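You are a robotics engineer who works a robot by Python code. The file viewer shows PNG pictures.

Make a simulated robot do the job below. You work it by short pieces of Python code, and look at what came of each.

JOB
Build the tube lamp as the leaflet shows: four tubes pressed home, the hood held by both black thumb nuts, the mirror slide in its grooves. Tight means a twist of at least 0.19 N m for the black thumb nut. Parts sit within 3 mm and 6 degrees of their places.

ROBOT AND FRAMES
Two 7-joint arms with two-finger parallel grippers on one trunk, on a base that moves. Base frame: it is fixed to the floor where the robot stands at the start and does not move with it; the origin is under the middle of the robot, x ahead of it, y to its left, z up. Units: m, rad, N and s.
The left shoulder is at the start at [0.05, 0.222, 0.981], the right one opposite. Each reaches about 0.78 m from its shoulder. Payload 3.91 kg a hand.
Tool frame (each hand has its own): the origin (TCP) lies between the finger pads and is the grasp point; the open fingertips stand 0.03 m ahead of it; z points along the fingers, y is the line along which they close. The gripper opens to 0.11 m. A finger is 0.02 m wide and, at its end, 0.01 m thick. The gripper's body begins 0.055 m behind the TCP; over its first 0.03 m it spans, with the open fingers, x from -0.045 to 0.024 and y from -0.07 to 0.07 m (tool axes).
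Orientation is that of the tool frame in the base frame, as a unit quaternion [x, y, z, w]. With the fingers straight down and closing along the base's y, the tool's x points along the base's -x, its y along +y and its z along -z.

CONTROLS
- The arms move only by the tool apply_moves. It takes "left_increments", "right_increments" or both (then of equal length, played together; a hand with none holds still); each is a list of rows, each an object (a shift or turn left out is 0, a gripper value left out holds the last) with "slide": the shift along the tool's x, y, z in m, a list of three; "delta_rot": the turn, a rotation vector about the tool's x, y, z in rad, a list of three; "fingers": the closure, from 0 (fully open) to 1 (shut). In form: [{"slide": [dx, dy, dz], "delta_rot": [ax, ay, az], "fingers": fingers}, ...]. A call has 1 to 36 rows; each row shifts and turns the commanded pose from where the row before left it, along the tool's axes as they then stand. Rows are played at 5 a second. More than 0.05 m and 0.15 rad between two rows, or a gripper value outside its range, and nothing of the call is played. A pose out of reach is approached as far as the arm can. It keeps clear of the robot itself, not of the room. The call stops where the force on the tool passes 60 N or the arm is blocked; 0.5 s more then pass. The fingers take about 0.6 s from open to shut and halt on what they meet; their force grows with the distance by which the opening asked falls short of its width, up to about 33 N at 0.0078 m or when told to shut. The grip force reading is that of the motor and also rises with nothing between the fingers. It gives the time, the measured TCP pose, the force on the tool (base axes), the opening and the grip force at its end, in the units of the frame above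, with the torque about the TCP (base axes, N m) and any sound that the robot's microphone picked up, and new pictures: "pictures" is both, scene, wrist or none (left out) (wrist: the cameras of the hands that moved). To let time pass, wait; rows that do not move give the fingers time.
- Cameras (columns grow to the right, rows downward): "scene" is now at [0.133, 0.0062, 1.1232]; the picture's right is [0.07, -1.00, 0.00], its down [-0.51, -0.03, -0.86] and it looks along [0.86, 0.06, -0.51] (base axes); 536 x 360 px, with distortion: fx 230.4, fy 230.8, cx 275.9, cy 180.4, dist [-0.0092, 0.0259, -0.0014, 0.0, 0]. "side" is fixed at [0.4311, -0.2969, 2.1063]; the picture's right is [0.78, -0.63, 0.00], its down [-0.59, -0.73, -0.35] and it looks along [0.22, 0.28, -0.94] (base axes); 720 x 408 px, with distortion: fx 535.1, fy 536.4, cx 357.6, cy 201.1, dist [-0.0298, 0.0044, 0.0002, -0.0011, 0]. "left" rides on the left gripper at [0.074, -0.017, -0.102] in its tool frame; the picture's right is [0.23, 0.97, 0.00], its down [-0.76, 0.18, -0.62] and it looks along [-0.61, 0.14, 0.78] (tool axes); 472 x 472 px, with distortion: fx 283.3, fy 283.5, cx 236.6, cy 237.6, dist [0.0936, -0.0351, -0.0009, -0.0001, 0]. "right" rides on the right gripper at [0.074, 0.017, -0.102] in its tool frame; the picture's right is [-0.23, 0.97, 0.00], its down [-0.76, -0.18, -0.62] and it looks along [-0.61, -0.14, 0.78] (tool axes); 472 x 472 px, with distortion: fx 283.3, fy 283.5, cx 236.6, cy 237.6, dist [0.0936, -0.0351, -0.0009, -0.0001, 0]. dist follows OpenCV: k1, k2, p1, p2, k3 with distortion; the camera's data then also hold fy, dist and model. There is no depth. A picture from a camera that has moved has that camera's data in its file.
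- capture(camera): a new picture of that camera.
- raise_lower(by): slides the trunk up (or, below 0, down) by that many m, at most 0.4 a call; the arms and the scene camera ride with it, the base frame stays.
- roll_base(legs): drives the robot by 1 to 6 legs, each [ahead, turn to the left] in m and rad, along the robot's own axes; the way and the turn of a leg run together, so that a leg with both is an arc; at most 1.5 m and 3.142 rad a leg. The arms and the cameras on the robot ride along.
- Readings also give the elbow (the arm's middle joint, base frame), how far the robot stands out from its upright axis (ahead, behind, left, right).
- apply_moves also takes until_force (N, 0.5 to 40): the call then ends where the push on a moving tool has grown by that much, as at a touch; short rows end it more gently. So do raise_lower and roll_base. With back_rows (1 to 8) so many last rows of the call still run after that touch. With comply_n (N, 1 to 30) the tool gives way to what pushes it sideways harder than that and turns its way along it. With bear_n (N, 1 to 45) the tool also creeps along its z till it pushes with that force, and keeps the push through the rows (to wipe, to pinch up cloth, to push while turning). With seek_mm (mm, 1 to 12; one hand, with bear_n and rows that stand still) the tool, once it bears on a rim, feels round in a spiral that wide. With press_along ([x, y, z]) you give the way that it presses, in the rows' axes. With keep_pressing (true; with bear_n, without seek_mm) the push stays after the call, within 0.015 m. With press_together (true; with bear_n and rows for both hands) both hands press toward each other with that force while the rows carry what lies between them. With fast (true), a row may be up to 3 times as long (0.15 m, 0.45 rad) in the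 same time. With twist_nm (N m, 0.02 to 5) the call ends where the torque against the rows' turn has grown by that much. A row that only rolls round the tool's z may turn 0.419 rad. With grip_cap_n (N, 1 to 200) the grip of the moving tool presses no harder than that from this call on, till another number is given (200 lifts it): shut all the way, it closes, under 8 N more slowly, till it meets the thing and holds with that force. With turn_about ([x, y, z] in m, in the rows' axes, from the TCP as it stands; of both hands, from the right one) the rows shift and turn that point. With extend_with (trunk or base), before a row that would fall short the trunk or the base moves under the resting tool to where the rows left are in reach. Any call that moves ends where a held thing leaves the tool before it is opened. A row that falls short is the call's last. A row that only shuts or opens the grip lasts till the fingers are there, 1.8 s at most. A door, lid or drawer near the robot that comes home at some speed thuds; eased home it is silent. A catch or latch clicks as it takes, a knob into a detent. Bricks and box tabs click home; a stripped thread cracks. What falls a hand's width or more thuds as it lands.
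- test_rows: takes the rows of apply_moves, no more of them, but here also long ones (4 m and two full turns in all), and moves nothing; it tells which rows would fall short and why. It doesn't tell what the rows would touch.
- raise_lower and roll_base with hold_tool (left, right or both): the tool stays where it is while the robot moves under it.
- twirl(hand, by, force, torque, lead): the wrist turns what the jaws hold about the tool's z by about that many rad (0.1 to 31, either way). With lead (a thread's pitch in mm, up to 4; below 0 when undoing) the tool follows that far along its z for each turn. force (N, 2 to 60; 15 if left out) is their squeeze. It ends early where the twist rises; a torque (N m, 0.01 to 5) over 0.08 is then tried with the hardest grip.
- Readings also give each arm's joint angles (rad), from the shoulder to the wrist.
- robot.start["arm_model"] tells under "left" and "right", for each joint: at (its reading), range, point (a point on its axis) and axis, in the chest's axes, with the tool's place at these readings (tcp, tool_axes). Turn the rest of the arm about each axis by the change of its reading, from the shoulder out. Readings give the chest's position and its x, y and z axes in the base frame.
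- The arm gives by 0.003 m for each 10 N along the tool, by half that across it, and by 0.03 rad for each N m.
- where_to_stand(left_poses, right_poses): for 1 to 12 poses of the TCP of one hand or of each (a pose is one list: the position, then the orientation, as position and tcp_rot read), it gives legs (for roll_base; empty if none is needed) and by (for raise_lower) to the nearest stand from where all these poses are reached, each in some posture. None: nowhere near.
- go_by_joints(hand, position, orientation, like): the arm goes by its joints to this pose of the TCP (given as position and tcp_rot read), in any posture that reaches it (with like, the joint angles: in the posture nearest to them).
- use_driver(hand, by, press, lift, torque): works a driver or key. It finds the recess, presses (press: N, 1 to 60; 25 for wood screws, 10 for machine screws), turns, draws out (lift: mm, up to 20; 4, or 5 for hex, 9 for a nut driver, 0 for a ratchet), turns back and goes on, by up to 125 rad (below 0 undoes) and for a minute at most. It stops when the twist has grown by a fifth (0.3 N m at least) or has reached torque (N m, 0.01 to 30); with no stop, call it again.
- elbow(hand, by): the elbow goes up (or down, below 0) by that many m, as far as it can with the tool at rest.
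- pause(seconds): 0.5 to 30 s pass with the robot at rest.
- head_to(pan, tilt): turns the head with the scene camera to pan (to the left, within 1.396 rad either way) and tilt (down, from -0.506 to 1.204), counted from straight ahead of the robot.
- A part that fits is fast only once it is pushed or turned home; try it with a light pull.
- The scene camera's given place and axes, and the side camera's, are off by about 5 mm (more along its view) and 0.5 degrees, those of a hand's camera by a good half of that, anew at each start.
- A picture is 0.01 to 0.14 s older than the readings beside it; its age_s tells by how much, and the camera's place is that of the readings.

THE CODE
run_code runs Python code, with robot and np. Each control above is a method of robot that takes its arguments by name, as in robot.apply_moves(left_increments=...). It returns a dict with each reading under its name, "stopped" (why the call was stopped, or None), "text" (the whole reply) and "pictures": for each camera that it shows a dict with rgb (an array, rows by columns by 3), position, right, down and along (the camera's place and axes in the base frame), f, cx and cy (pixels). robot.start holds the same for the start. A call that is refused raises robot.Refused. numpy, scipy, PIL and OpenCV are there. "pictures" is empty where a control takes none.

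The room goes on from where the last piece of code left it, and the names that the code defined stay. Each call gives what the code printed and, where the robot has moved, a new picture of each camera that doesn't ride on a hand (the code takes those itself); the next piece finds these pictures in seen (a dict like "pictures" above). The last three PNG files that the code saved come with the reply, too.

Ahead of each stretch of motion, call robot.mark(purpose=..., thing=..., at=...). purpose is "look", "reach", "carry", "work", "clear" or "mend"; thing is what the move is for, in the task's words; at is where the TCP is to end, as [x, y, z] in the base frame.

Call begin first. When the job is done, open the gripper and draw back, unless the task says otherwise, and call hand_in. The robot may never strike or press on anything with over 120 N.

Request:
begin()

```text
The code runs in /workdir/runs/start0.
clock: 0.0
left_position: [0.301, 0.1616, 1.0897]
left_tcp_rot: [-0.001, 1.0, 0.0, 0.0]
left_contact_force: [-1.4, 0.7, 0.0]
left_moment: [-0.01, 0.02, 0.04]
left_width: 0.1099
left_finger_force: 0.0
left_joint angles: [2.318, 0.719, -1.412, 1.803, -0.808, 2.011, -1.829]
left_elbow: [0.2193, 0.4044, 1.1424]
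right_position: [0.3781, -0.141, 1.129]
right_tcp_rot: [0.0, 1.0, 0.0, 0.0]
right_contact_force: [0.2, 0.6, 0.1]
right_moment: [0.02, 0.01, 0.01]
right_width: 0.1102
right_finger_force: 0.2
right_joint angles: [2.424, 0.504, -1.658, 1.381, -0.86, 2.011, -2.135]
right_elbow: [0.2303, -0.3483, 1.1838]
trunk travel left (down, up): [-0.223, 0.26]
robot x, y, heading: [0.0019, 0.0004, -0.003]
stands out: [0.425, 0.293, 0.468, 0.414]
chest position: [0.0004, 0.0005, 0.9811]
chest axes: [[1.0, 0.0, 0.0], [0.0, 1.0, 0.0], [0.0, 0.0, 1.0]]
head pan, tilt: [0.066, 0.534]
at 0 s; pictures: scene, side
```

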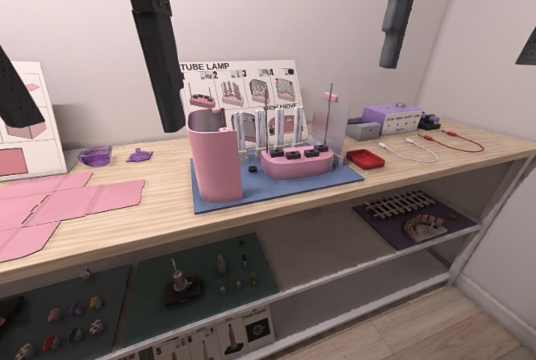

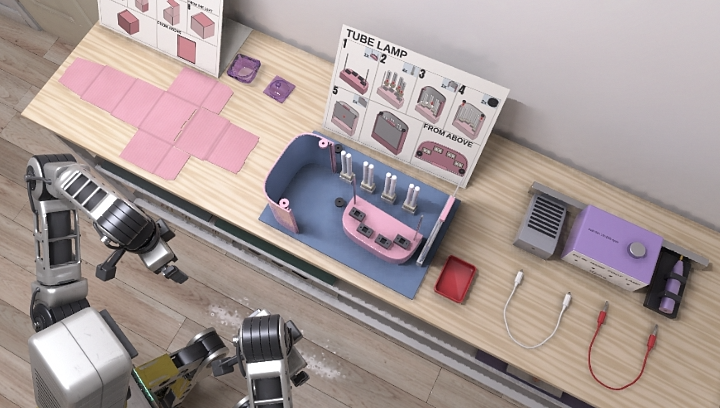

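```python
from PIL import Image
import cv2
print(robot.start.keys())
for k,v in robot.start['pictures'].items():
    print(k,{a:(b if a!='rgb' else b.shape) for a,b in v.items()})
print(robot.start['arm_model'])
def crop(p,box,s,name):
    im=Image.fromarray(p['rgb'] if isinstance(p,dict) else p).crop(box)
    im=im.resize((int(im.width*s),int(im.height*s)),Image.LANCZOS); im.save(name)
P=robot.start['pictures']
crop(P['side'],(310,15,520,200),5,'a.png')
crop(P['side'],(250,120,490,310),5,'b.png')
crop(P['scene'],(170,50,390,220),5,'c.png')
```

```text
dict_keys(['stopped', 'text', 'clock', 'left_position', 'left_tcp_rot', 'left_contact_force', 'left_moment', 'left_width', 'left_finger_force', 'left_joint angles', 'left_elbow', 'right_position', 'right_tcp_rot', 'right_contact_force', 'right_moment', 'right_width', 'right_finger_force', 'right_joint angles', 'right_elbow', 'trunk travel left (down, up)', 'robot x, y, heading', 'stands out', 'chest position', 'chest axes', 'head pan, tilt', 'pictures', 'arm_model'])
scene {'position': array([0.133 , 0.0062, 1.1232]), 'right': array([ 0.066 , -0.9978,  0.    ]), 'down': array([-0.5077, -0.0336, -0.8609]), 'along': array([ 0.859 ,  0.0569, -0.5088]), 'f': 230.4, 'cx': 275.9, 'cy': 180.4, 'fy': 230.8, 'dist': array([-0.0092,  0.0259, -0.0014,  0.    ,  0.    ]), 'model': 'radial', 'age_s': 0.042, 'rgb': (360, 536, 3)}
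right {'position': array([ 0.3042, -0.1251,  1.2299]), 'right': array([0.2278, 0.9737, 0.0011]), 'down': array([ 0.7615, -0.1788,  0.623 ]), 'along': array([ 0.6069, -0.1411, -0.7822]), 'f': 283.3, 'cx': 236.6, 'cy': 237.6, 'fy': 283.5, 'dist': array([ 0.0936, -0.0351, -0.0009, -0.0001,  0.    ]), 'model': 'radial', 'age_s': 0.032, 'rgb': (472, 472, 3)}
left {'position': array([0.2274, 0.144 , 1.1923]), 'right': array([-2.293e-01,  9.734e-01, -6.000e-04]), 'down': array([0.7614, 0.1797, 0.6229]), 'along': array([ 0.6064,  0.1424, -0.7823]), 'f': 283.3, 'cx': 236.6, 'cy': 237.6, 'fy': 283.5, 'dist': array([ 0.0936, -0.0351, -0.0009, -0.0001,  0.    ]), 'model': 'radial', 'age_s': 0.014, 'rgb': (472, 472, 3)}
side {'position': array([ 0.4311, -0.2969,  2.1063]), 'right': array([ 0.779, -0.627,  0.   ]), 'down': array([-0.5867, -0.7288, -0.353 ]), 'along': array([ 0.2214,  0.275 , -0.9356]), 'f': 535.1, 'cx': 357.6, 'cy': 201.1, 'fy': 536.4, 'dist': array([-0.0298,  0.0044,  0.0002, -0.0011,  0.    ]), 'model': 'radial', 'age_s': 0.028, 'rgb': (408, 720, 3)}
{'left': {'at': [2.3171, 0.7189, -1.41127, 1.80223, -0.80774, 2.00992, -1.82998], 'range': [[-1.15192, 2.96706], [-0.40143, 2.56563], [-2.56563, 2.56563], [0.03491, 2.51327], [-2.86234, 2.86234], [-2.00713, 2.00713], [-3.00197, 3.00197]], 'point': [[0.05, 0.1578, 0.0], [0.05, 0.2222, 0.0], [0.0993, 0.281, 0.0456], [0.2218, 0.4034, 0.1632], [0.2558, 0.3322, 0.215], [0.3014, 0.161, 0.2984], [0.3014, 0.1609, 0.2434]], 'axis': [[0.0, -1.0, 0.0], [-0.6789, 0.0, 0.7343], [-0.5526, -0.6585, -0.5109], [0.7471, -0.1196, -0.6539], [-0.2329, 0.8742, -0.426], [0.9663, 0.2574, 0.0], [-0.0003, 0.0009, 1.0]], 'slides': [False, False, False, False, False, False, False], 'tcp': [0.3014, 0.1608, 0.1084], 'tool_axes': [[-1.0, -0.0012, -0.0003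], [-0.0012, 1.0, -0.0009], [0.0003, -0.0009, -1.0]]}, 'right': {'at': [2.42496, 0.50492, -1.65771, 1.38073, -0.86027, 2.00992, -2.13471], 'range': [[-1.15192, 2.96706], [-0.40143, 2.56563], [-2.56563, 2.56563], [0.03491, 2.51327], [-2.86234, 2.86234], [-2.00713, 2.00713], [-3.00197, 3.00197]], 'point': [[0.05, -0.1578, 0.0], [0.05, -0.2222, 0.0], [0.1013, -0.2654, 0.0589], [0.2287, -0.3488, 0.2025], [0.2832, -0.2911, 0.2535], [0.3779, -0.1413, 0.3368], [0.3779, -0.1413, 0.2818]], 'axis': [[0.0, -1.0, 0.0], [0.754, 0.0, -0.6569], [0.5749, -0.4837, 0.6599], [-0.7235, 0.0761, 0.6861], [0.4838, 0.7648, 0.4254], [-0.8451, 0.5346, 0.0001], [0.0001, 0.0003, -1.0]], 'slides': [False, False, False, False, False, False, False], 'tcp': [0.3779, -0.1412, 0.1468], 'tool_axes': [[-1.0, 0.0002, -0.0001], [0.0001, 1.0, 0.0003], [0.0001, 0.0003, -1.0]]}}
at 0 s; pictures: a.png, b.png, c.png
```

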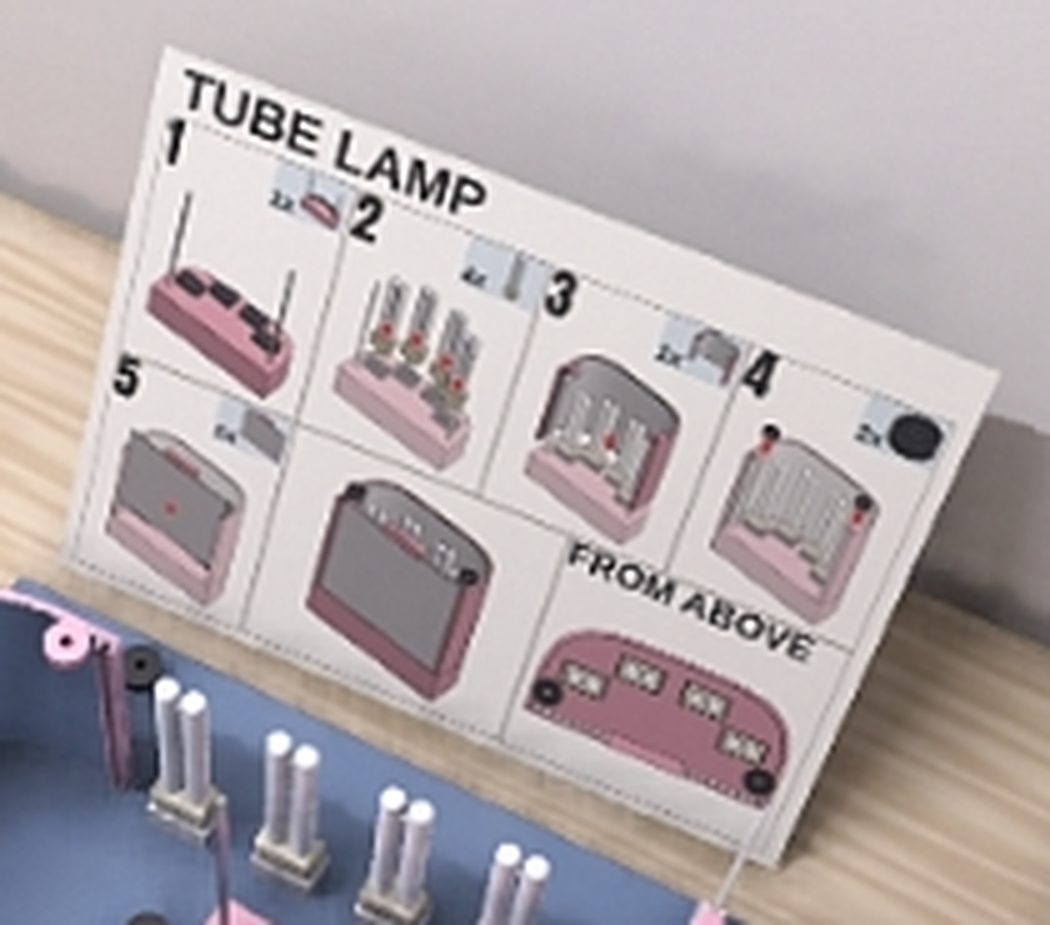

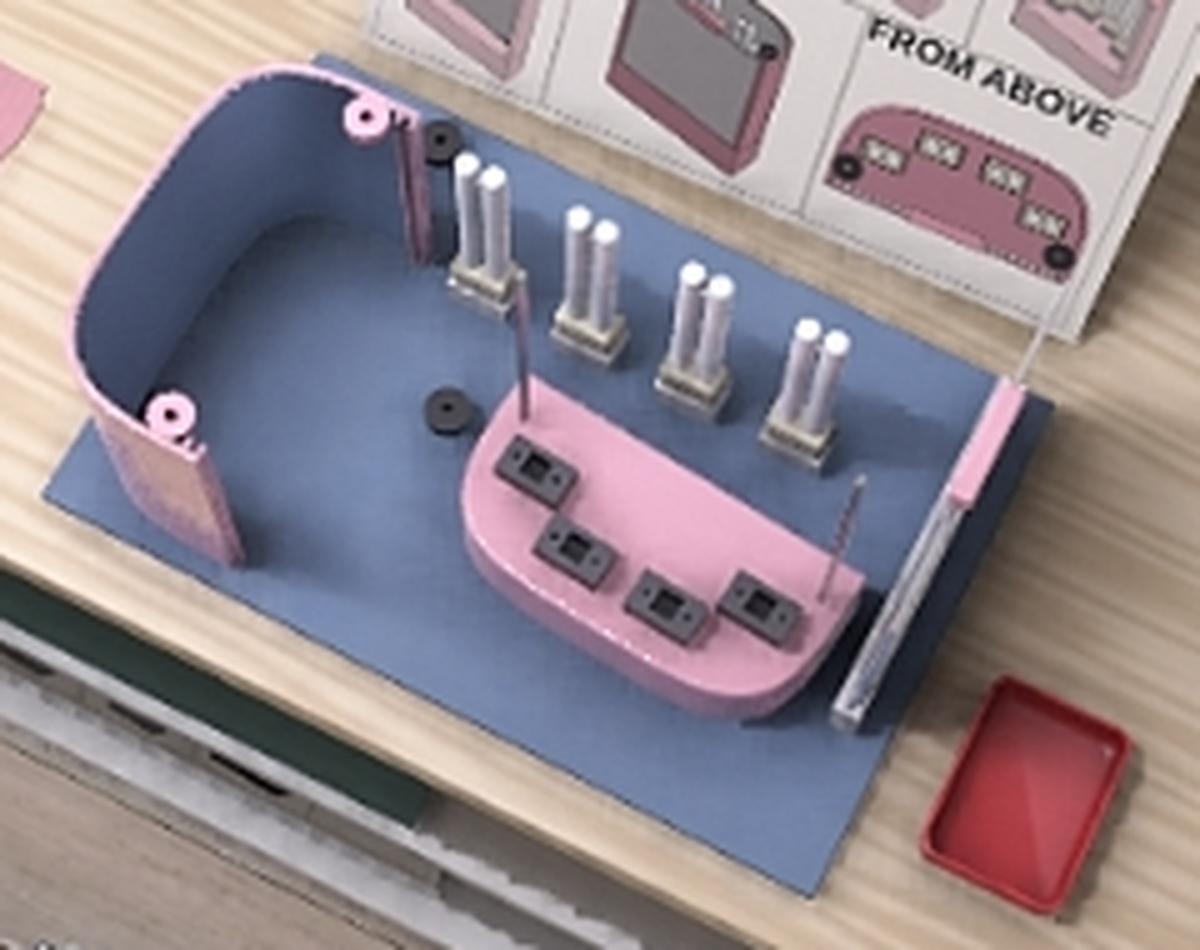

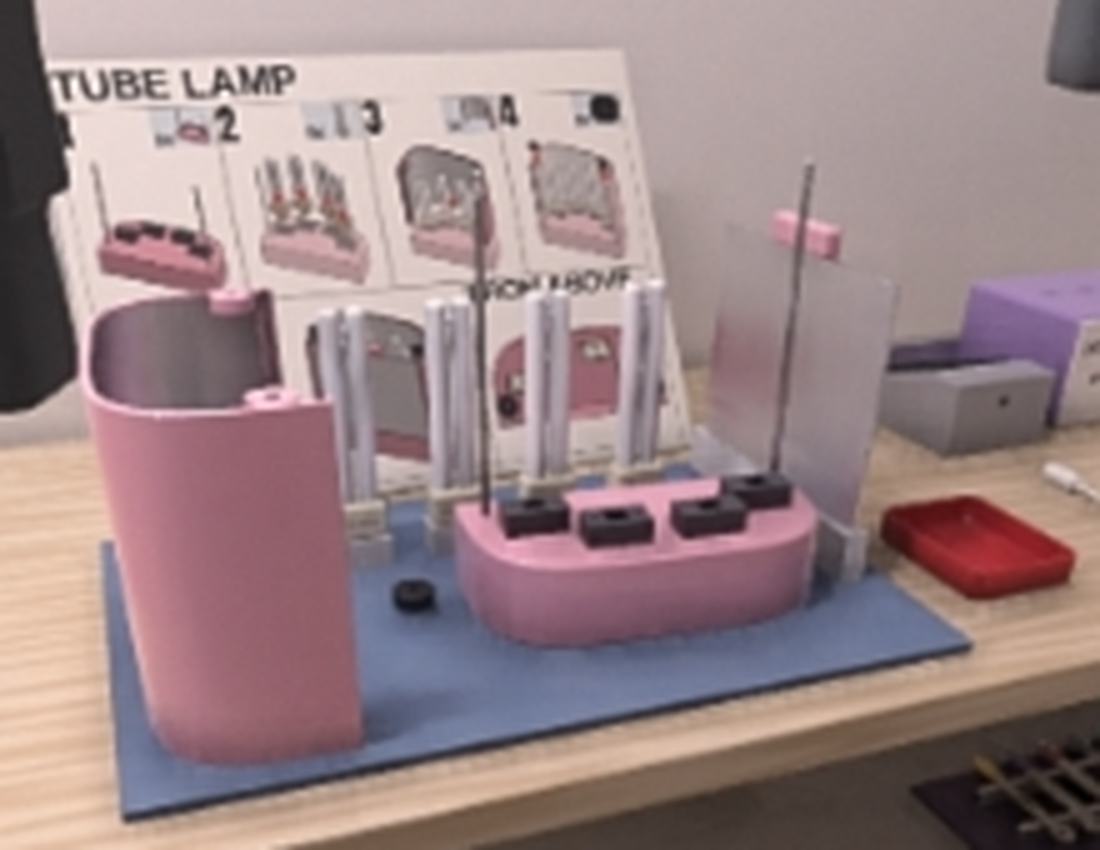

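```python
from scipy.spatial.transform import Rotation as Rot
from scipy.optimize import least_squares
np.set_printoptions(precision=4,suppress=True,linewidth=150)
def Kof(p): return np.array([[p['f'],0,p['cx']],[0,p.get('fy',p['f']),p['cy']],[0,0,1.]])
def Rof(p):
    M=np.array([p['right'],p['down'],p['along']]).T
    U,S,Vt=np.linalg.svd(M); return U@Vt
def ray(p,uv):
    x=cv2.undistortPointsIter(np.array([[uv]],float),Kof(p),np.array(p['dist'],float),None,None,(cv2.TERM_CRITERIA_COUNT|cv2.TERM_CRITERIA_EPS,50,1e-9))[0,0] if hasattr(cv2,'undistortPointsIter') else cv2.undistortPoints(np.array([[uv]],float),Kof(p),np.array(p['dist'],float))[0,0]
    d=Rof(p)@np.array([x[0],x[1],1]); return np.array(p['position'],float),d/np.linalg.norm(d)
def proj(p,X):
    X=np.atleast_2d(np.array(X,float)); c=(X-p['position'])@Rof(p)
    x=c[:,0]/c[:,2]; y=c[:,1]/c[:,2]; k1,k2,p1,p2,k3=p['dist']; r2=x*x+y*y
    f=1+k1*r2+k2*r2*r2+k3*r2**3
    xd=x*f+2*p1*x*y+p2*(r2+2*x*x); yd=y*f+p1*(r2+2*y*y)+2*p2*x*y
    return np.c_[p['f']*xd+p['cx'],p['fy']*yd+p['cy']]
def onz(p,uv,z):
    o,d=ray(p,uv); return o+d*(z-o[2])/d[2]
def tri(*obs):
    A=np.zeros((3,3));b=np.zeros(3)
    for p,uv in obs:
        o,d=ray(p,uv); M=np.eye(3)-np.outer(d,d); A+=M;b+=M@o
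    X=np.linalg.solve(A,b)
    return X,[ (proj(p,X)[0]-uv).round(1) for p,uv in obs]
def un(box,s,u,v): return (box[0]+(u+.5)/s-.5,box[1]+(v+.5)/s-.5)
sb=lambda u,v:un((250,120),5,u,v)
sc=lambda u,v:un((170,50),5,u,v)
pairs={'matFL':((45,495),(123,815)),'matFR':((812,893),(970,645)),'nut1':((448,408),(413,590)),'rodLtop':((520,272),(478,172)),'rodRtop':((861,480),(809,161)),
'rodLbot':((525,418),(486,513)),'rodRbot':((822,600),(775,478)),'eye1':((170,413),(272,397)),'eye2':((367,116),(232,295)),
's1':((537,467),(535,503)),'s2':((575,546),(617,514)),'s3':((668,604),(709,505)),'s4':((760,603),(757,481)),
't1':((480,170),(340,312)),'t2':((592,222),(448,301)),'t3':((707,277),(548,292)),'t4':((823,335),(644,284)),'tab':((988,440),(805,220))}
for k,(a,b) in pairs.items(): print(k,*tri((P['side'],sb(*a)),(P['scene'],sc(*b))))
crop(P['left'],(0,0,472,472),2,'a.png');crop(P['right'],(0,0,472,472),2,'b.png')
```

```text
matFL [0.5102 0.2057 0.8126] [array([-0.3, -0.2]), array([0.5, 0.1])]
matFR [ 0.6829 -0.1942  0.812 ] [array([-0. , -0.2]), array([0.1, 0.1])]
nut1 [0.6969 0.1089 0.8277] [array([-0.2, -0.2]), array([0.2, 0.1])]
rodLtop [0.7155 0.0702 1.0416] [array([0., 0.]), array([-0., -0.])]
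rodRtop [ 0.7685 -0.0931  1.0406] [array([-0.2, -0.4]), array([0.3, 0.1])]
rodLbot [0.7152 0.0688 0.867 ] [array([-0.3, -0.4]), array([0.4, 0.1])]
rodRbot [ 0.7676 -0.0945  0.8707] [array([-0.2, -0.5]), array([0.4, 0.1])]
eye1 [0.5664 0.1369 0.9795] [array([-0.1, -0.1]), array([0.1, 0. ])]
eye2 [0.7258 0.1993 0.98  ] [array([-0.2, -0.2]), array([0.2, 0.1])]
s1 [0.7009 0.0412 0.8799] [array([-0.2, -0.2]), array([0.3, 0.1])]
s2 [ 0.69   -0.002   0.8797] [array([-0.1, -0.1]), array([0.1, 0. ])]
s3 [ 0.7066 -0.0515  0.8788] [array([-0.2, -0.3]), array([0.3, 0.1])]
s4 [ 0.7408 -0.0795  0.8796] [array([-0. , -0.1]), array([0.1, 0. ])]
t1 [0.7539 0.1502 0.9651] [array([-0.2, -0.2]), array([0.3, 0.1])]
t2 [0.7778 0.0951 0.9663] [array([-0., -0.]), array([0., 0.])]
t3 [0.8018 0.0405 0.9662] [array([-0.1, -0.2]), array([0.2, 0.1])]
t4 [ 0.8249 -0.0148  0.9661] [array([-0.2, -0.4]), array([0.3, 0.1])]
tab [ 0.8374 -0.1059  1.0003] [array([-0.3, -0.6]), array([0.5, 0.2])]
at 0 s; pictures: a.png, b.png
```

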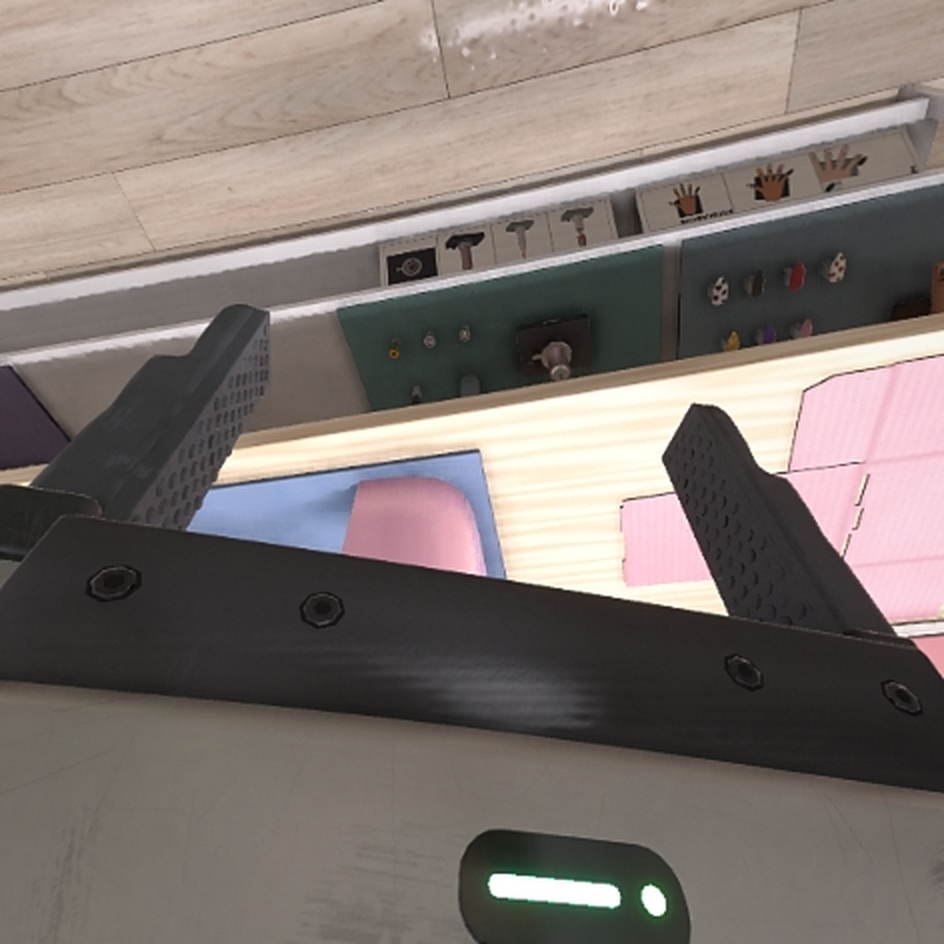

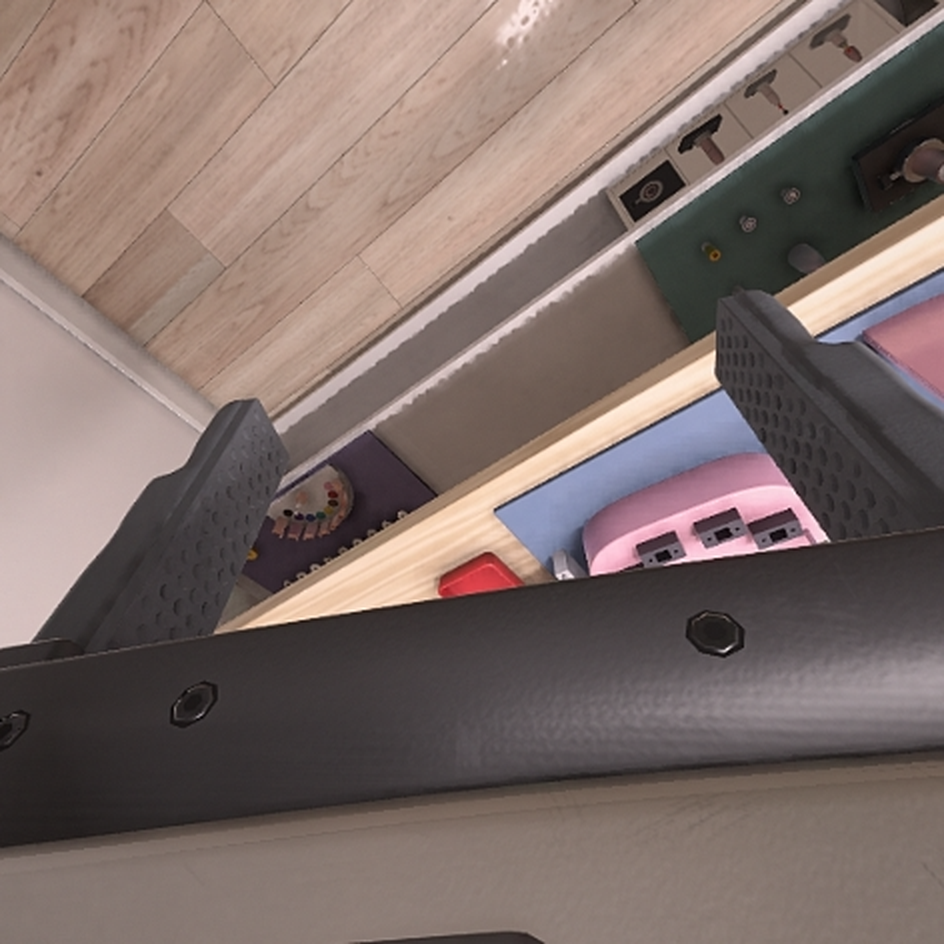

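```python
S0=P['side']
crop(S0,(0,140,360,408),3,'a.png')
th=np.radians(23.3); n=np.array([np.cos(th),np.sin(th),0]); t=np.array([-np.sin(th),np.cos(th),0]); Z=np.array([0,0,1.])
def nt(X): return np.array([X@n,X@t,X[2]])
for nm,uv,z in [('edge',sb(0,535),0.81),('edge',sb(700,930),0.81),('nut2',sb(441,140),0.826),('matBL',sb(320,55),0.812),('matBR',sb(1052,405),0.812),('leafBR',sb(1078,338),0.81),('leafBL',sb(362,42),0.81)]:
    X=onz(S0,uv,z); print(nm,X,nt(X))
X,e=tri((S0,un((310,15),5,998,372)),(P['scene'],sc(622,50)));print('leaf TR',X,nt(X),e)
def Rdown(yaw):
    # fingers down; yaw=0: tool x = -base x
    return Rot.from_euler('z',yaw).as_matrix()@np.diag([-1.,1,-1])
def pose(p,R): return list(map(float,p))+list(map(float,Rot.from_matrix(R).as_quat()))
nut2=onz(S0,sb(441,140),0.826)
L=[pose([nut2[0],nut2[1],0.845],Rdown(th)),pose([0.62,0.23,0.98],Rdown(th)),pose([0.7155,0.07,1.08],Rdown(th)),pose([0.67,-0.035,1.08],Rdown(th+1.5))]
Rr=[pose([0.7539,0.1502,0.96],Rdown(th)),pose([0.8249,-0.0148,0.96],Rdown(th)),pose([0.8249,-0.0148,1.1],Rdown(th)),pose([0.8374,-0.106,1.0],Rdown(th)),pose([0.755,-0.01,1.25],Rdown(th+1.5))]
print(robot.where_to_stand(left_poses=L,right_poses=Rr))
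```

```text
edge [0.4803 0.2026 0.81  ] [ 0.5213 -0.0039  0.81  ]
edge [ 0.6293 -0.174   0.81  ] [ 0.5092 -0.4087  0.81  ]
nut2 [0.7881 0.2305 0.826 ] [ 0.815 -0.1    0.826]
matBL [0.7724 0.318  0.812 ] [ 0.8352 -0.0135  0.812 ]
matBR [ 0.9449 -0.0817  0.812 ] [ 0.8355 -0.4488  0.812 ]
leafBR [ 0.9818 -0.0624  0.81  ] [ 0.877  -0.4456  0.81  ]
leafBL [0.7956 0.3109 0.81  ] [ 0.8537 -0.0291  0.81  ]
leaf TR [1.1109 0.0027 1.0721] [ 1.0214 -0.4369  1.0721] [array([-0., -0.]), array([0., 0.])]
{'stopped': None, 'text': 'legs: None\nby: None', 'legs': None, 'by': None, 'pictures': {}}
at 0 s; pictures: scene, side, a.png
```

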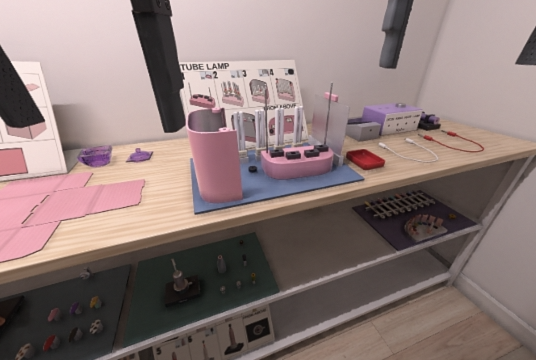

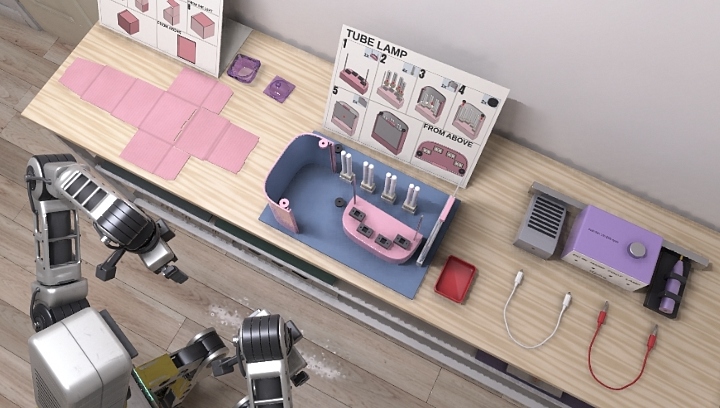

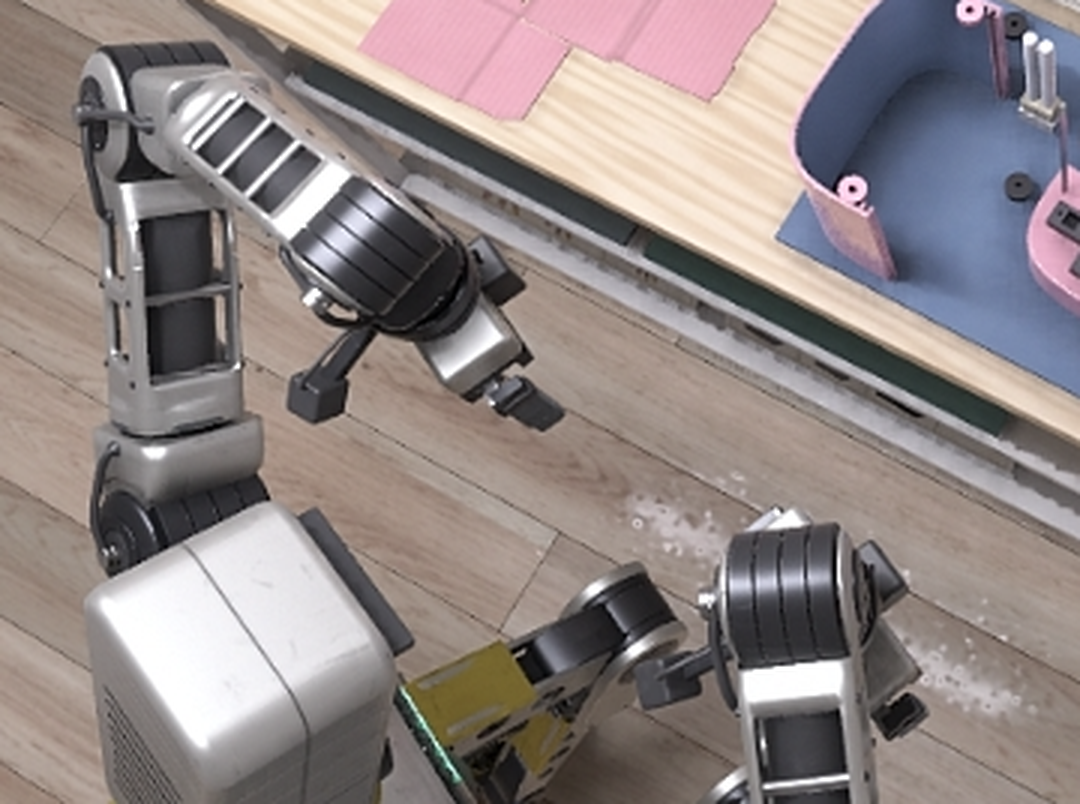

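```python
for z in (0.05,0.2,0.4,0.6,0.7): print(z,onz(S0,(218,336),z))
for nm,kw in [('nut2 L',dict(left_poses=L[:1])),('L rest',dict(left_poses=L[1:])),('R tubes',dict(right_poses=Rr[:3])),('L tubes',dict(left_poses=Rr[:3])),('R slide',dict(right_poses=Rr[3:])),('both',dict(left_poses=L[1:],right_poses=Rr[:4])),('both2',dict(left_poses=L+Rr[:1],right_poses=Rr[1:4]))]:
    print(nm,robot.where_to_stand(**kw)['text'])
AM=robot.start['arm_model']
def fk(h,q,pts=False):
    m=AM[h]; R=np.eye(3); T=np.zeros(3); PP=[]
    for i in range(7):
        a=np.array(m['axis'][i]); a/=np.linalg.norm(a); p=np.array(m['point'][i])
        PP.append(R@p+T)
        Ri=Rot.from_rotvec(a*(q[i]-m['at'][i])).as_matrix()
        T=R@(p-Ri@p)+T; R=R@Ri
    out=(R@np.array(m['tcp'])+T, R@np.array(m['tool_axes']).T)
    return out+(np.array(PP),) if pts else out
def ik(h,p,R,q0=None):
    m=AM[h]; lo,hi=np.array(m['range']).T
    q0=np.clip(np.array(m['at'] if q0 is None else q0),lo+1e-3,hi-1e-3)
    def f(q):
        pp,RR=fk(h,q); return np.r_[pp-p,0.2*Rot.from_matrix(RR@R.T).as_rotvec(),1e-3*(q-q0)]
    s=least_squares(f,q0,bounds=(lo,hi)); return s.x,np.linalg.norm(s.fun[:6])
for h,y in(('left',.1),('right',-.1)):
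  for yaw in (-90,0,90,180):
    print(h,yaw,*ik(h,np.array([.5,y,-.1]),Rdown(np.radians(yaw))))
```

```text
0.05 [0.1694 0.2151 0.05  ]
0.2 [0.1885 0.1778 0.2   ]
0.4 [0.214 0.128 0.4  ]
0.6 [0.2394 0.0782 0.6   ]
0.7 [0.2521 0.0533 0.7   ]
nut2 L legs: [[0.225, 0.0], [0.0, -0.262]]
by: 0.0
L rest legs: [[0.0, -0.464], [0.3354, 0.0], [0.0, 0.464]]
by: 0.0
R tubes legs: [[0.15, 0.0], [0.0, 1.047]]
by: 0.2
L tubes legs: [[0.0, -0.464], [0.3354, 0.0], [0.0, 0.202]]
by: 0.1
R slide legs: [[0.225, 0.0], [0.0, 0.524]]
by: 0.2
both legs: [[0.225, 0.0], [0.0, 0.262]]
by: 0.2
both2 legs: [[0.0, -0.464], [0.3354, 0.0], [0.0, 0.726]]
by: 0.2
left -90 [ 1.9041  0.4753 -1.7417  1.8218 -1.5707  1.4742 -3.002 ] 0.1073704131685744
left 0 [ 1.8672  0.4164 -1.7225  1.3931 -1.2996  1.5907 -2.1828] 5.16331116551135e-06
left 90 [ 1.9559  0.3984 -1.8602  1.3933 -1.1987  1.509  -0.6393] 8.433422430356683e-06
left 180 [ 2.1702  0.2968 -2.2123  1.3936 -0.9068  1.3066  0.8151] 1.896842453855161e-05
right -90 [ 2.0979  0.3413 -2.0888  1.3929 -1.0165  1.3761 -0.7062] 1.2014932242103748e-05
right 0 [ 1.9615  0.3964 -1.869   1.3927 -1.1919  1.5039 -2.2125] 3.3359097071102014e-06
right 90 [ 1.9049  0.475  -1.7427  1.8215 -1.5706  1.4732 -3.002 ] 0.10744111243935796
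right 180 [ 2.3482  0.1089 -2.5656  1.3926 -0.5225  1.1331  0.6027] 2.0658902968758167e-05
at 0 s; pictures: scene, side
```

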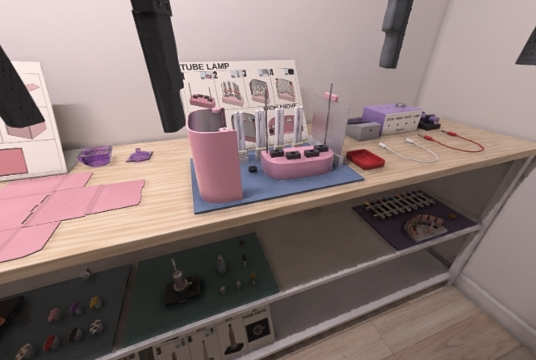

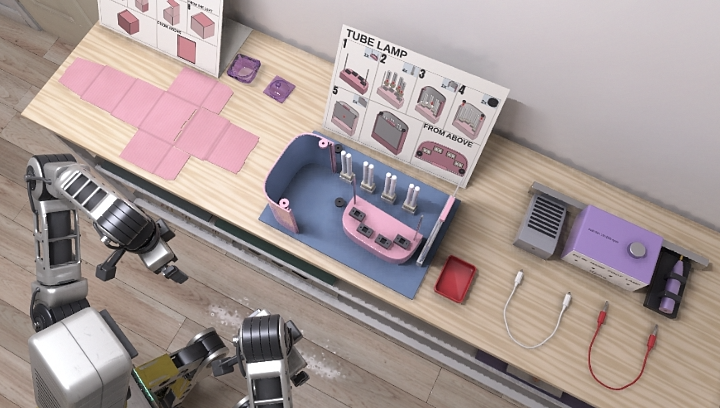

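```python
th=np.radians(21.6); n=np.array([np.cos(th),np.sin(th),0]); t=np.array([-np.sin(th),np.cos(th),0])
goal=0.25*n-0.25*t+0.378*n-0.141*t+Z*1.33
robot.mark(purpose='reach',thing='tubes of the tube lamp',at=goal.tolist())
r=robot.raise_lower(by=0.2); print(r['text'])
r=robot.roll_base(legs=[[0,-0.72],[0.158,0],[0.22,1.1]]); print(r['text'])
last=r
```

```text
clock: 3.0
left_position: [0.3025, 0.1608, 1.2874]
left_tcp_rot: [-0.001, 1.0, -0.001, 0.0]
left_contact_force: [-0.1, -0.8, 0.2]
left_moment: [0.01, -0.03, 0.0]
left_width: 0.1099
left_finger_force: 0.1
left_joint angles: [2.32, 0.719, -1.415, 1.801, -0.806, 2.009, -1.831]
left_elbow: [0.2209, 0.4027, 1.3425]
right_position: [0.3783, -0.1416, 1.3269]
right_tcp_rot: [0.0, 1.0, 0.0, 0.0]
right_contact_force: [-0.1, -0.9, 0.0]
right_moment: [-0.01, 0.0, -0.03]
right_width: 0.1102
right_finger_force: 0.0
right_joint angles: [2.426, 0.504, -1.66, 1.381, -0.859, 2.009, -2.136]
right_elbow: [0.2306, -0.3484, 1.3827]
trunk travel left (down, up): [-0.423, 0.06]
robot x, y, heading: [0.0019, 0.0004, -0.003]
stands out: [0.425, 0.293, 0.468, 0.414]
chest position: [0.0003, -0.0001, 1.181]
chest axes: [[1.0, 0.0, -0.0001], [0.0, 1.0, 0.0], [0.0001, 0.0, 1.0]]
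head pan, tilt: [0.066, 0.534]
clock: 13.4
left_position: [0.548, 0.1107, 1.2891]
left_tcp_rot: [-0.172, 0.985, -0.002, 0.001]
left_contact_force: [-0.3, 0.0, 0.8]
left_moment: [0.03, -0.02, 0.01]
left_width: 0.1099
left_finger_force: 0.1
left_joint angles: [2.32, 0.719, -1.412, 1.799, -0.806, 2.011, -1.833]
left_elbow: [0.3914, 0.3085, 1.3418]
right_position: [0.7224, -0.1483, 1.3273]
right_tcp_rot: [-0.171, 0.985, -0.001, 0.0]
right_contact_force: [-0.2, 0.1, -0.1]
right_moment: [0.05, -0.01, 0.0]
right_width: 0.1102
right_finger_force: 0.0
right_joint angles: [2.426, 0.504, -1.656, 1.381, -0.86, 2.011, -2.135]
right_elbow: [0.6525, -0.3943, 1.3822]
trunk travel left (down, up): [-0.422, 0.06]
robot x, y, heading: [0.3181, -0.1425, 0.348]
stands out: [0.425, 0.293, 0.468, 0.414]
chest position: [0.3196, -0.1447, 1.1812]
chest axes: [[0.9411, 0.338, 0.0], [-0.338, 0.9411, 0.0], [0.0, 0.0, 1.0]]
head pan, tilt: [0.066, 0.534]
stops so far: 1
stopped in leg 3: the robot was blocked (the scanner: something stands in the base's way); the commanded pose is now the measured one
at 13 s; pictures: scene, side
```

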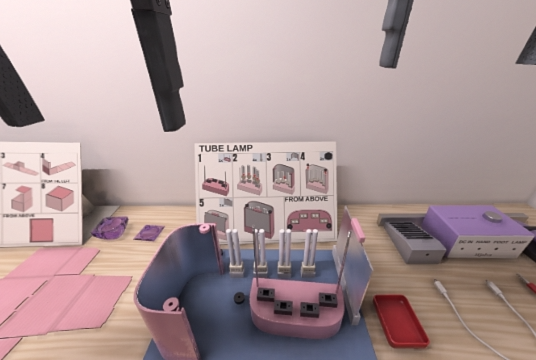

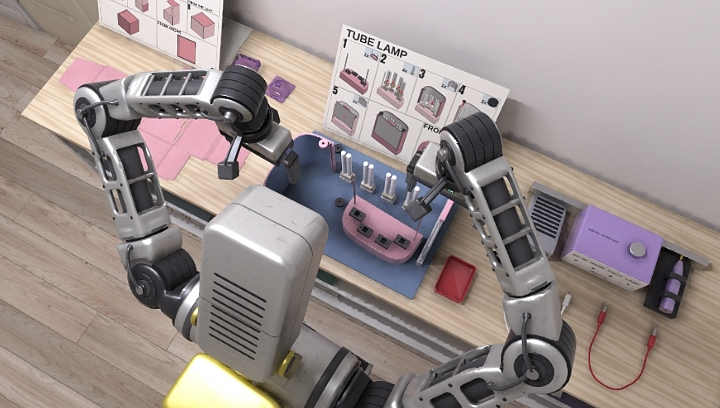

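```python
V={}
V['sc1']=seen['scene']; V['side1']=seen['side']
robot.mark(purpose='look',thing='tube lamp parts and leaflet',at=list(map(float,last['right_position'])))
r=robot.head_to(pan=0.03,tilt=0.85); last=r
V['sc2']=r['pictures']['scene']
def cap(c):
    x=robot.capture(camera=c); return x['pictures'][c]
V['L1']=cap('left');V['R1']=cap('right')
crop(V['L1'],(0,0,472,340),2.5,'a.png');crop(V['R1'],(0,0,472,340),2.5,'b.png')
crop(V['sc1'],(185,135,385,345),6,'c.png')
print(r['text']); print(r['right_tcp_rot'], r['right_position'])
print(robot.capture(camera='right').keys())
```

```text
clock: 14.6
left_position: [0.548, 0.1107, 1.2891]
left_tcp_rot: [-0.172, 0.985, -0.002, 0.001]
left_contact_force: [-0.7, -0.1, -0.9]
left_moment: [0.0, 0.01, -0.02]
left_width: 0.1099
left_finger_force: 0.0
left_joint angles: [2.32, 0.719, -1.412, 1.799, -0.806, 2.011, -1.833]
left_elbow: [0.3914, 0.3085, 1.3418]
right_position: [0.7224, -0.1482, 1.3273]
right_tcp_rot: [-0.171, 0.985, -0.001, 0.0]
right_contact_force: [-0.1, -0.6, -0.3]
right_moment: [0.04, 0.02, 0.01]
right_width: 0.1102
right_finger_force: 0.0
right_joint angles: [2.426, 0.504, -1.656, 1.381, -0.86, 2.011, -2.135]
right_elbow: [0.6525, -0.3943, 1.3822]
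trunk travel left (down, up): [-0.422, 0.06]
robot x, y, heading: [0.3181, -0.1425, 0.348]
stands out: [0.425, 0.293, 0.468, 0.414]
chest position: [0.3196, -0.1447, 1.1812]
chest axes: [[0.9411, 0.338, 0.0], [-0.338, 0.9411, 0.0], [0.0, 0.0, 1.0]]
head pan, tilt: [0.03, 0.852]
stops so far: 1
[-0.171, 0.985, -0.001, 0.0] [0.7224, -0.1482, 1.3273]
dict_keys(['stopped', 'text', 'taken', 'pictures'])
at 15 s; pictures: scene, side, a.png, b.png, c.png
```

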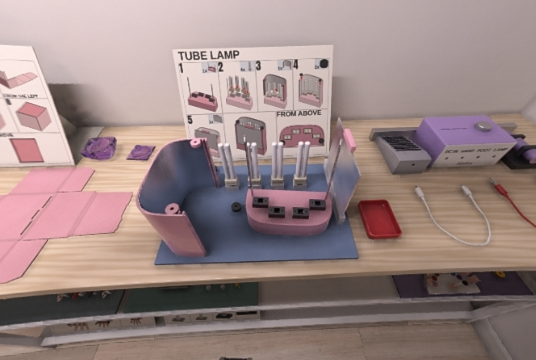

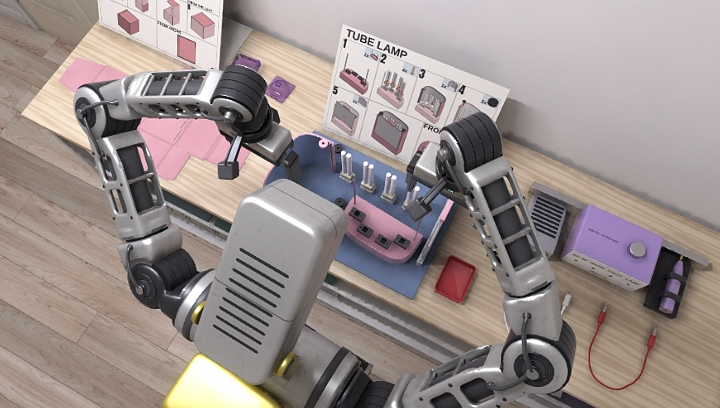

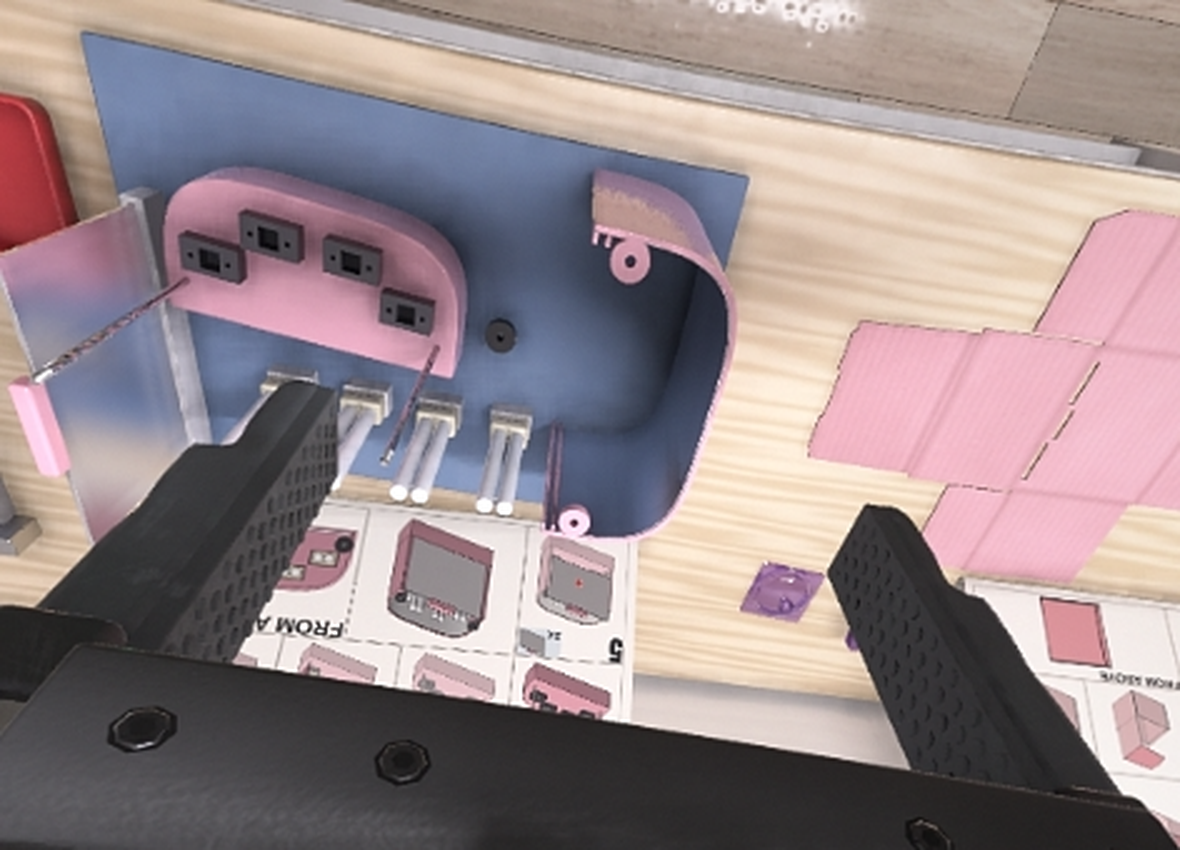

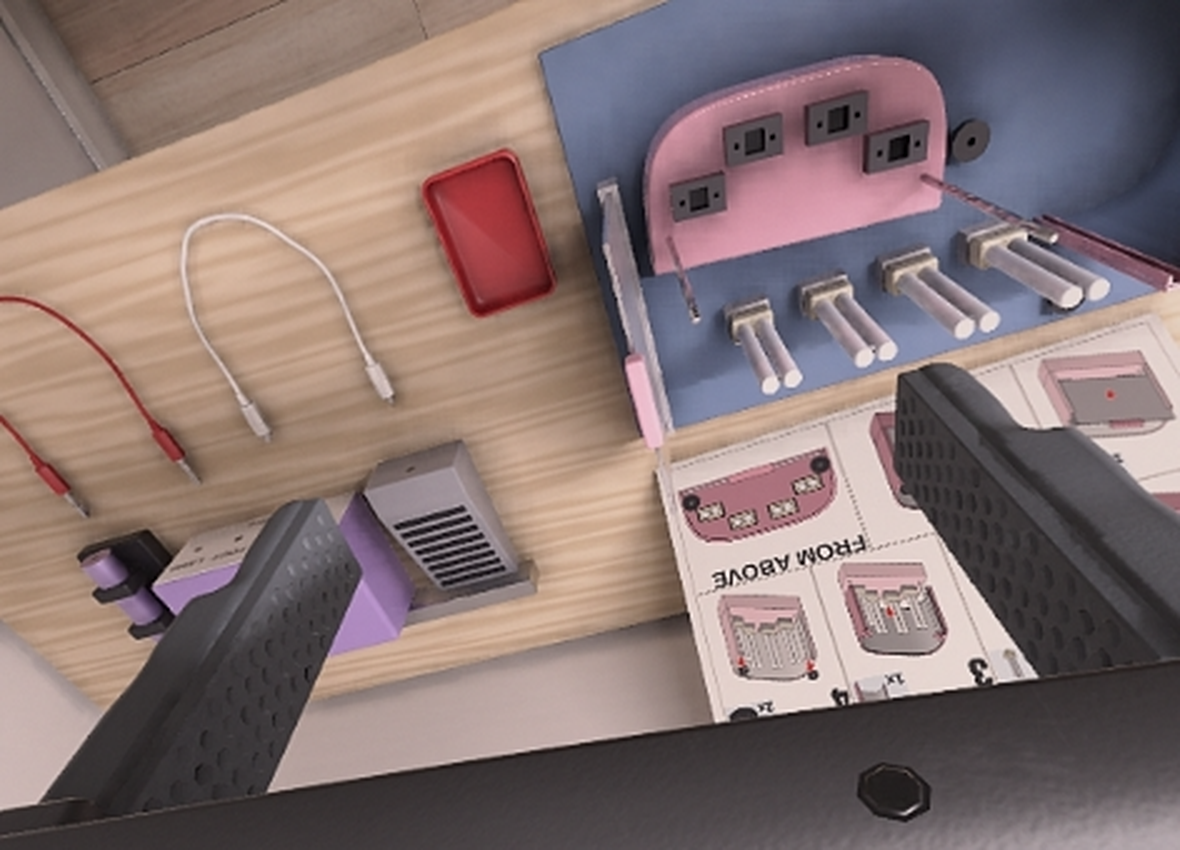

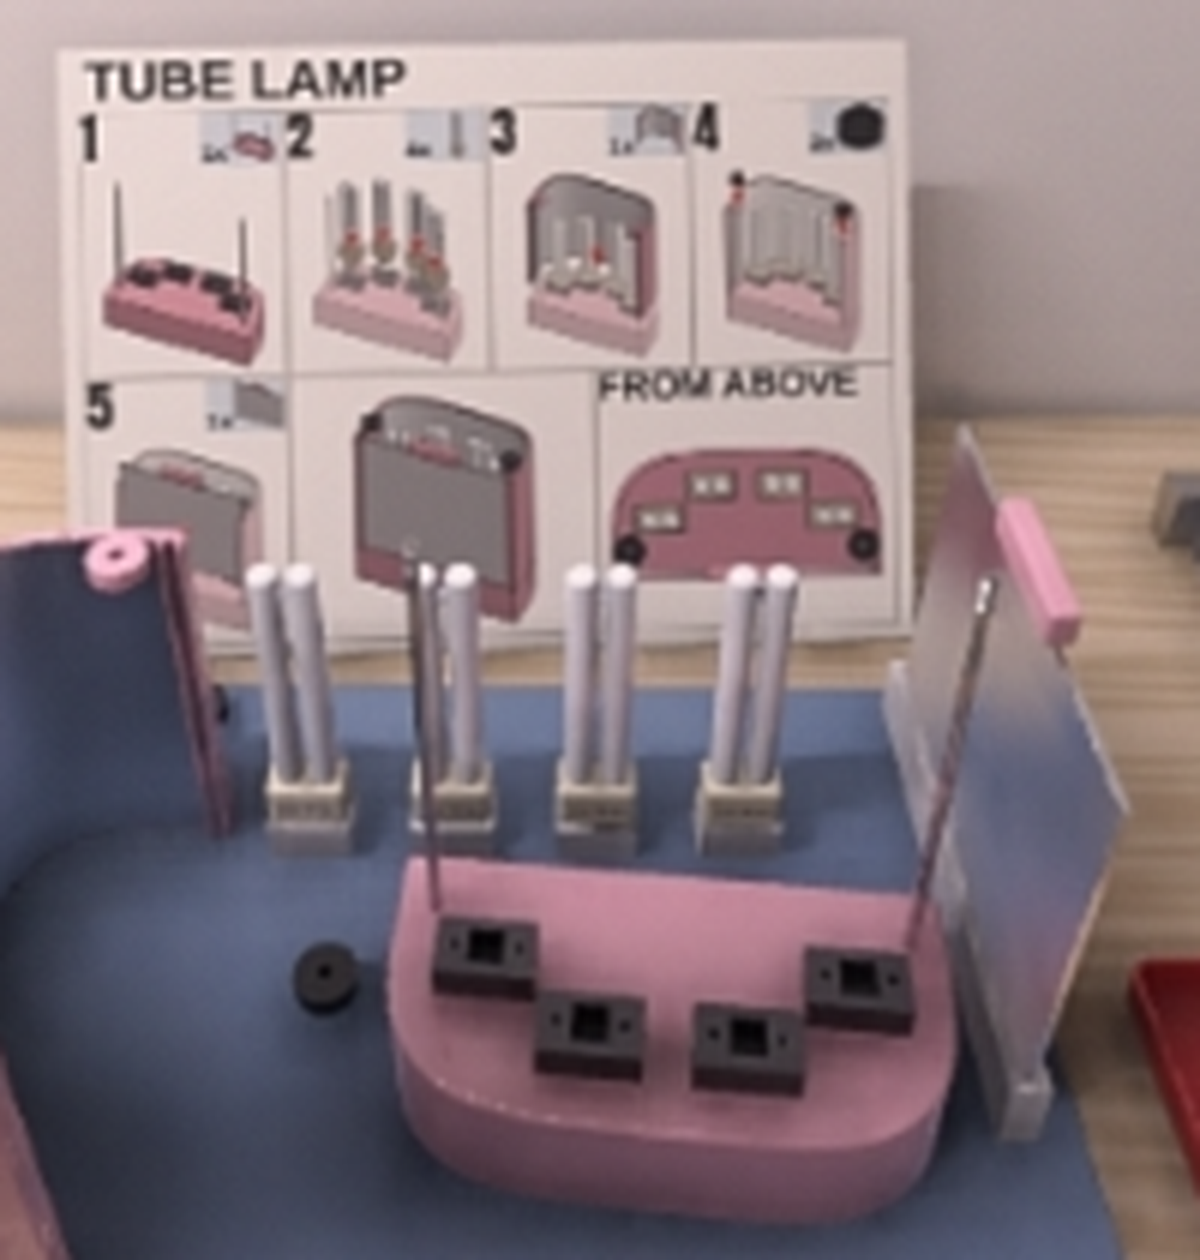

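```python
from PIL import ImageDraw
V['side0']=P['side'];V['sc0']=P['scene'];V['R0']=P['right']
def axes(a): return np.array([np.cos(a),np.sin(a),0]),np.array([-np.sin(a),np.cos(a),0])
def plane_img(p,C,eu,ev,w,h,res):
    # picture right = eu, picture down = ev
    W,H=int(round(w/res)),int(round(h/res))
    u=(np.arange(W)-(W-1)/2)*res; v=(np.arange(H)-(H-1)/2)*res
    X=np.array(C)+u[None,:,None]*eu+v[:,None,None]*ev
    uv=proj(p,X.reshape(-1,3)).reshape(H,W,2).astype(np.float32)
    return cv2.remap(p['rgb'],uv[...,0],uv[...,1],cv2.INTER_CUBIC)
def grid(img,res,step=0.01,gam=1.0):
    im=Image.fromarray((255*(img/255.)**gam).astype(np.uint8)); d=ImageDraw.Draw(im); H,W=img.shape[:2]
    for i in range(-40,41):
        x=(W-1)/2+i*step/res
        if 0<=x<W: d.text((x-6,0),str(int(round(i*step*1000))),fill=(255,255,0))
        y=(H-1)/2+i*step/res
        if 0<=y<H: d.text((0,y-5),str(int(round(i*step*1000))),fill=(255,255,0))
        for j in range(-40,41):
            y=(H-1)/2+j*step/res
            if 0<=x<W and 0<=y<H: d.line([x-2,y,x+2,y],fill=(0,255,0)); d.line([x,y-2,x,y+2],fill=(0,255,0))
    return np.array(im)
def top(p,C,a,w,h,res=0.0002,step=0.01,gam=1.0):
    m_,l_=axes(a); return grid(plane_img(p,C,-l_,-m_,w,h,res),res,step,gam)
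def sv(name,*ims,ax=0): Image.fromarray(np.concatenate(ims,ax)).save(name)
aL=np.radians(17.8)
C=np.array([0.7208,-0.019,0.879])
sv('a.png',*[top(V[k],C,aL,0.22,0.09,gam=.7) for k in('L1','R1','sc2')])
C2=np.array([0.7896,0.0677,0.966])
sv('b.png',*[top(V[k],C2,np.radians(23.3),0.22,0.06) for k in('L1','R1','sc2')])
im=Image.fromarray(V['R1']['rgb']).crop((262,120,472,295)).rotate(180).resize((1260,1050),Image.LANCZOS);im.save('c.png')
```

```text
at 15 s; pictures: a.png, b.png, c.png
```

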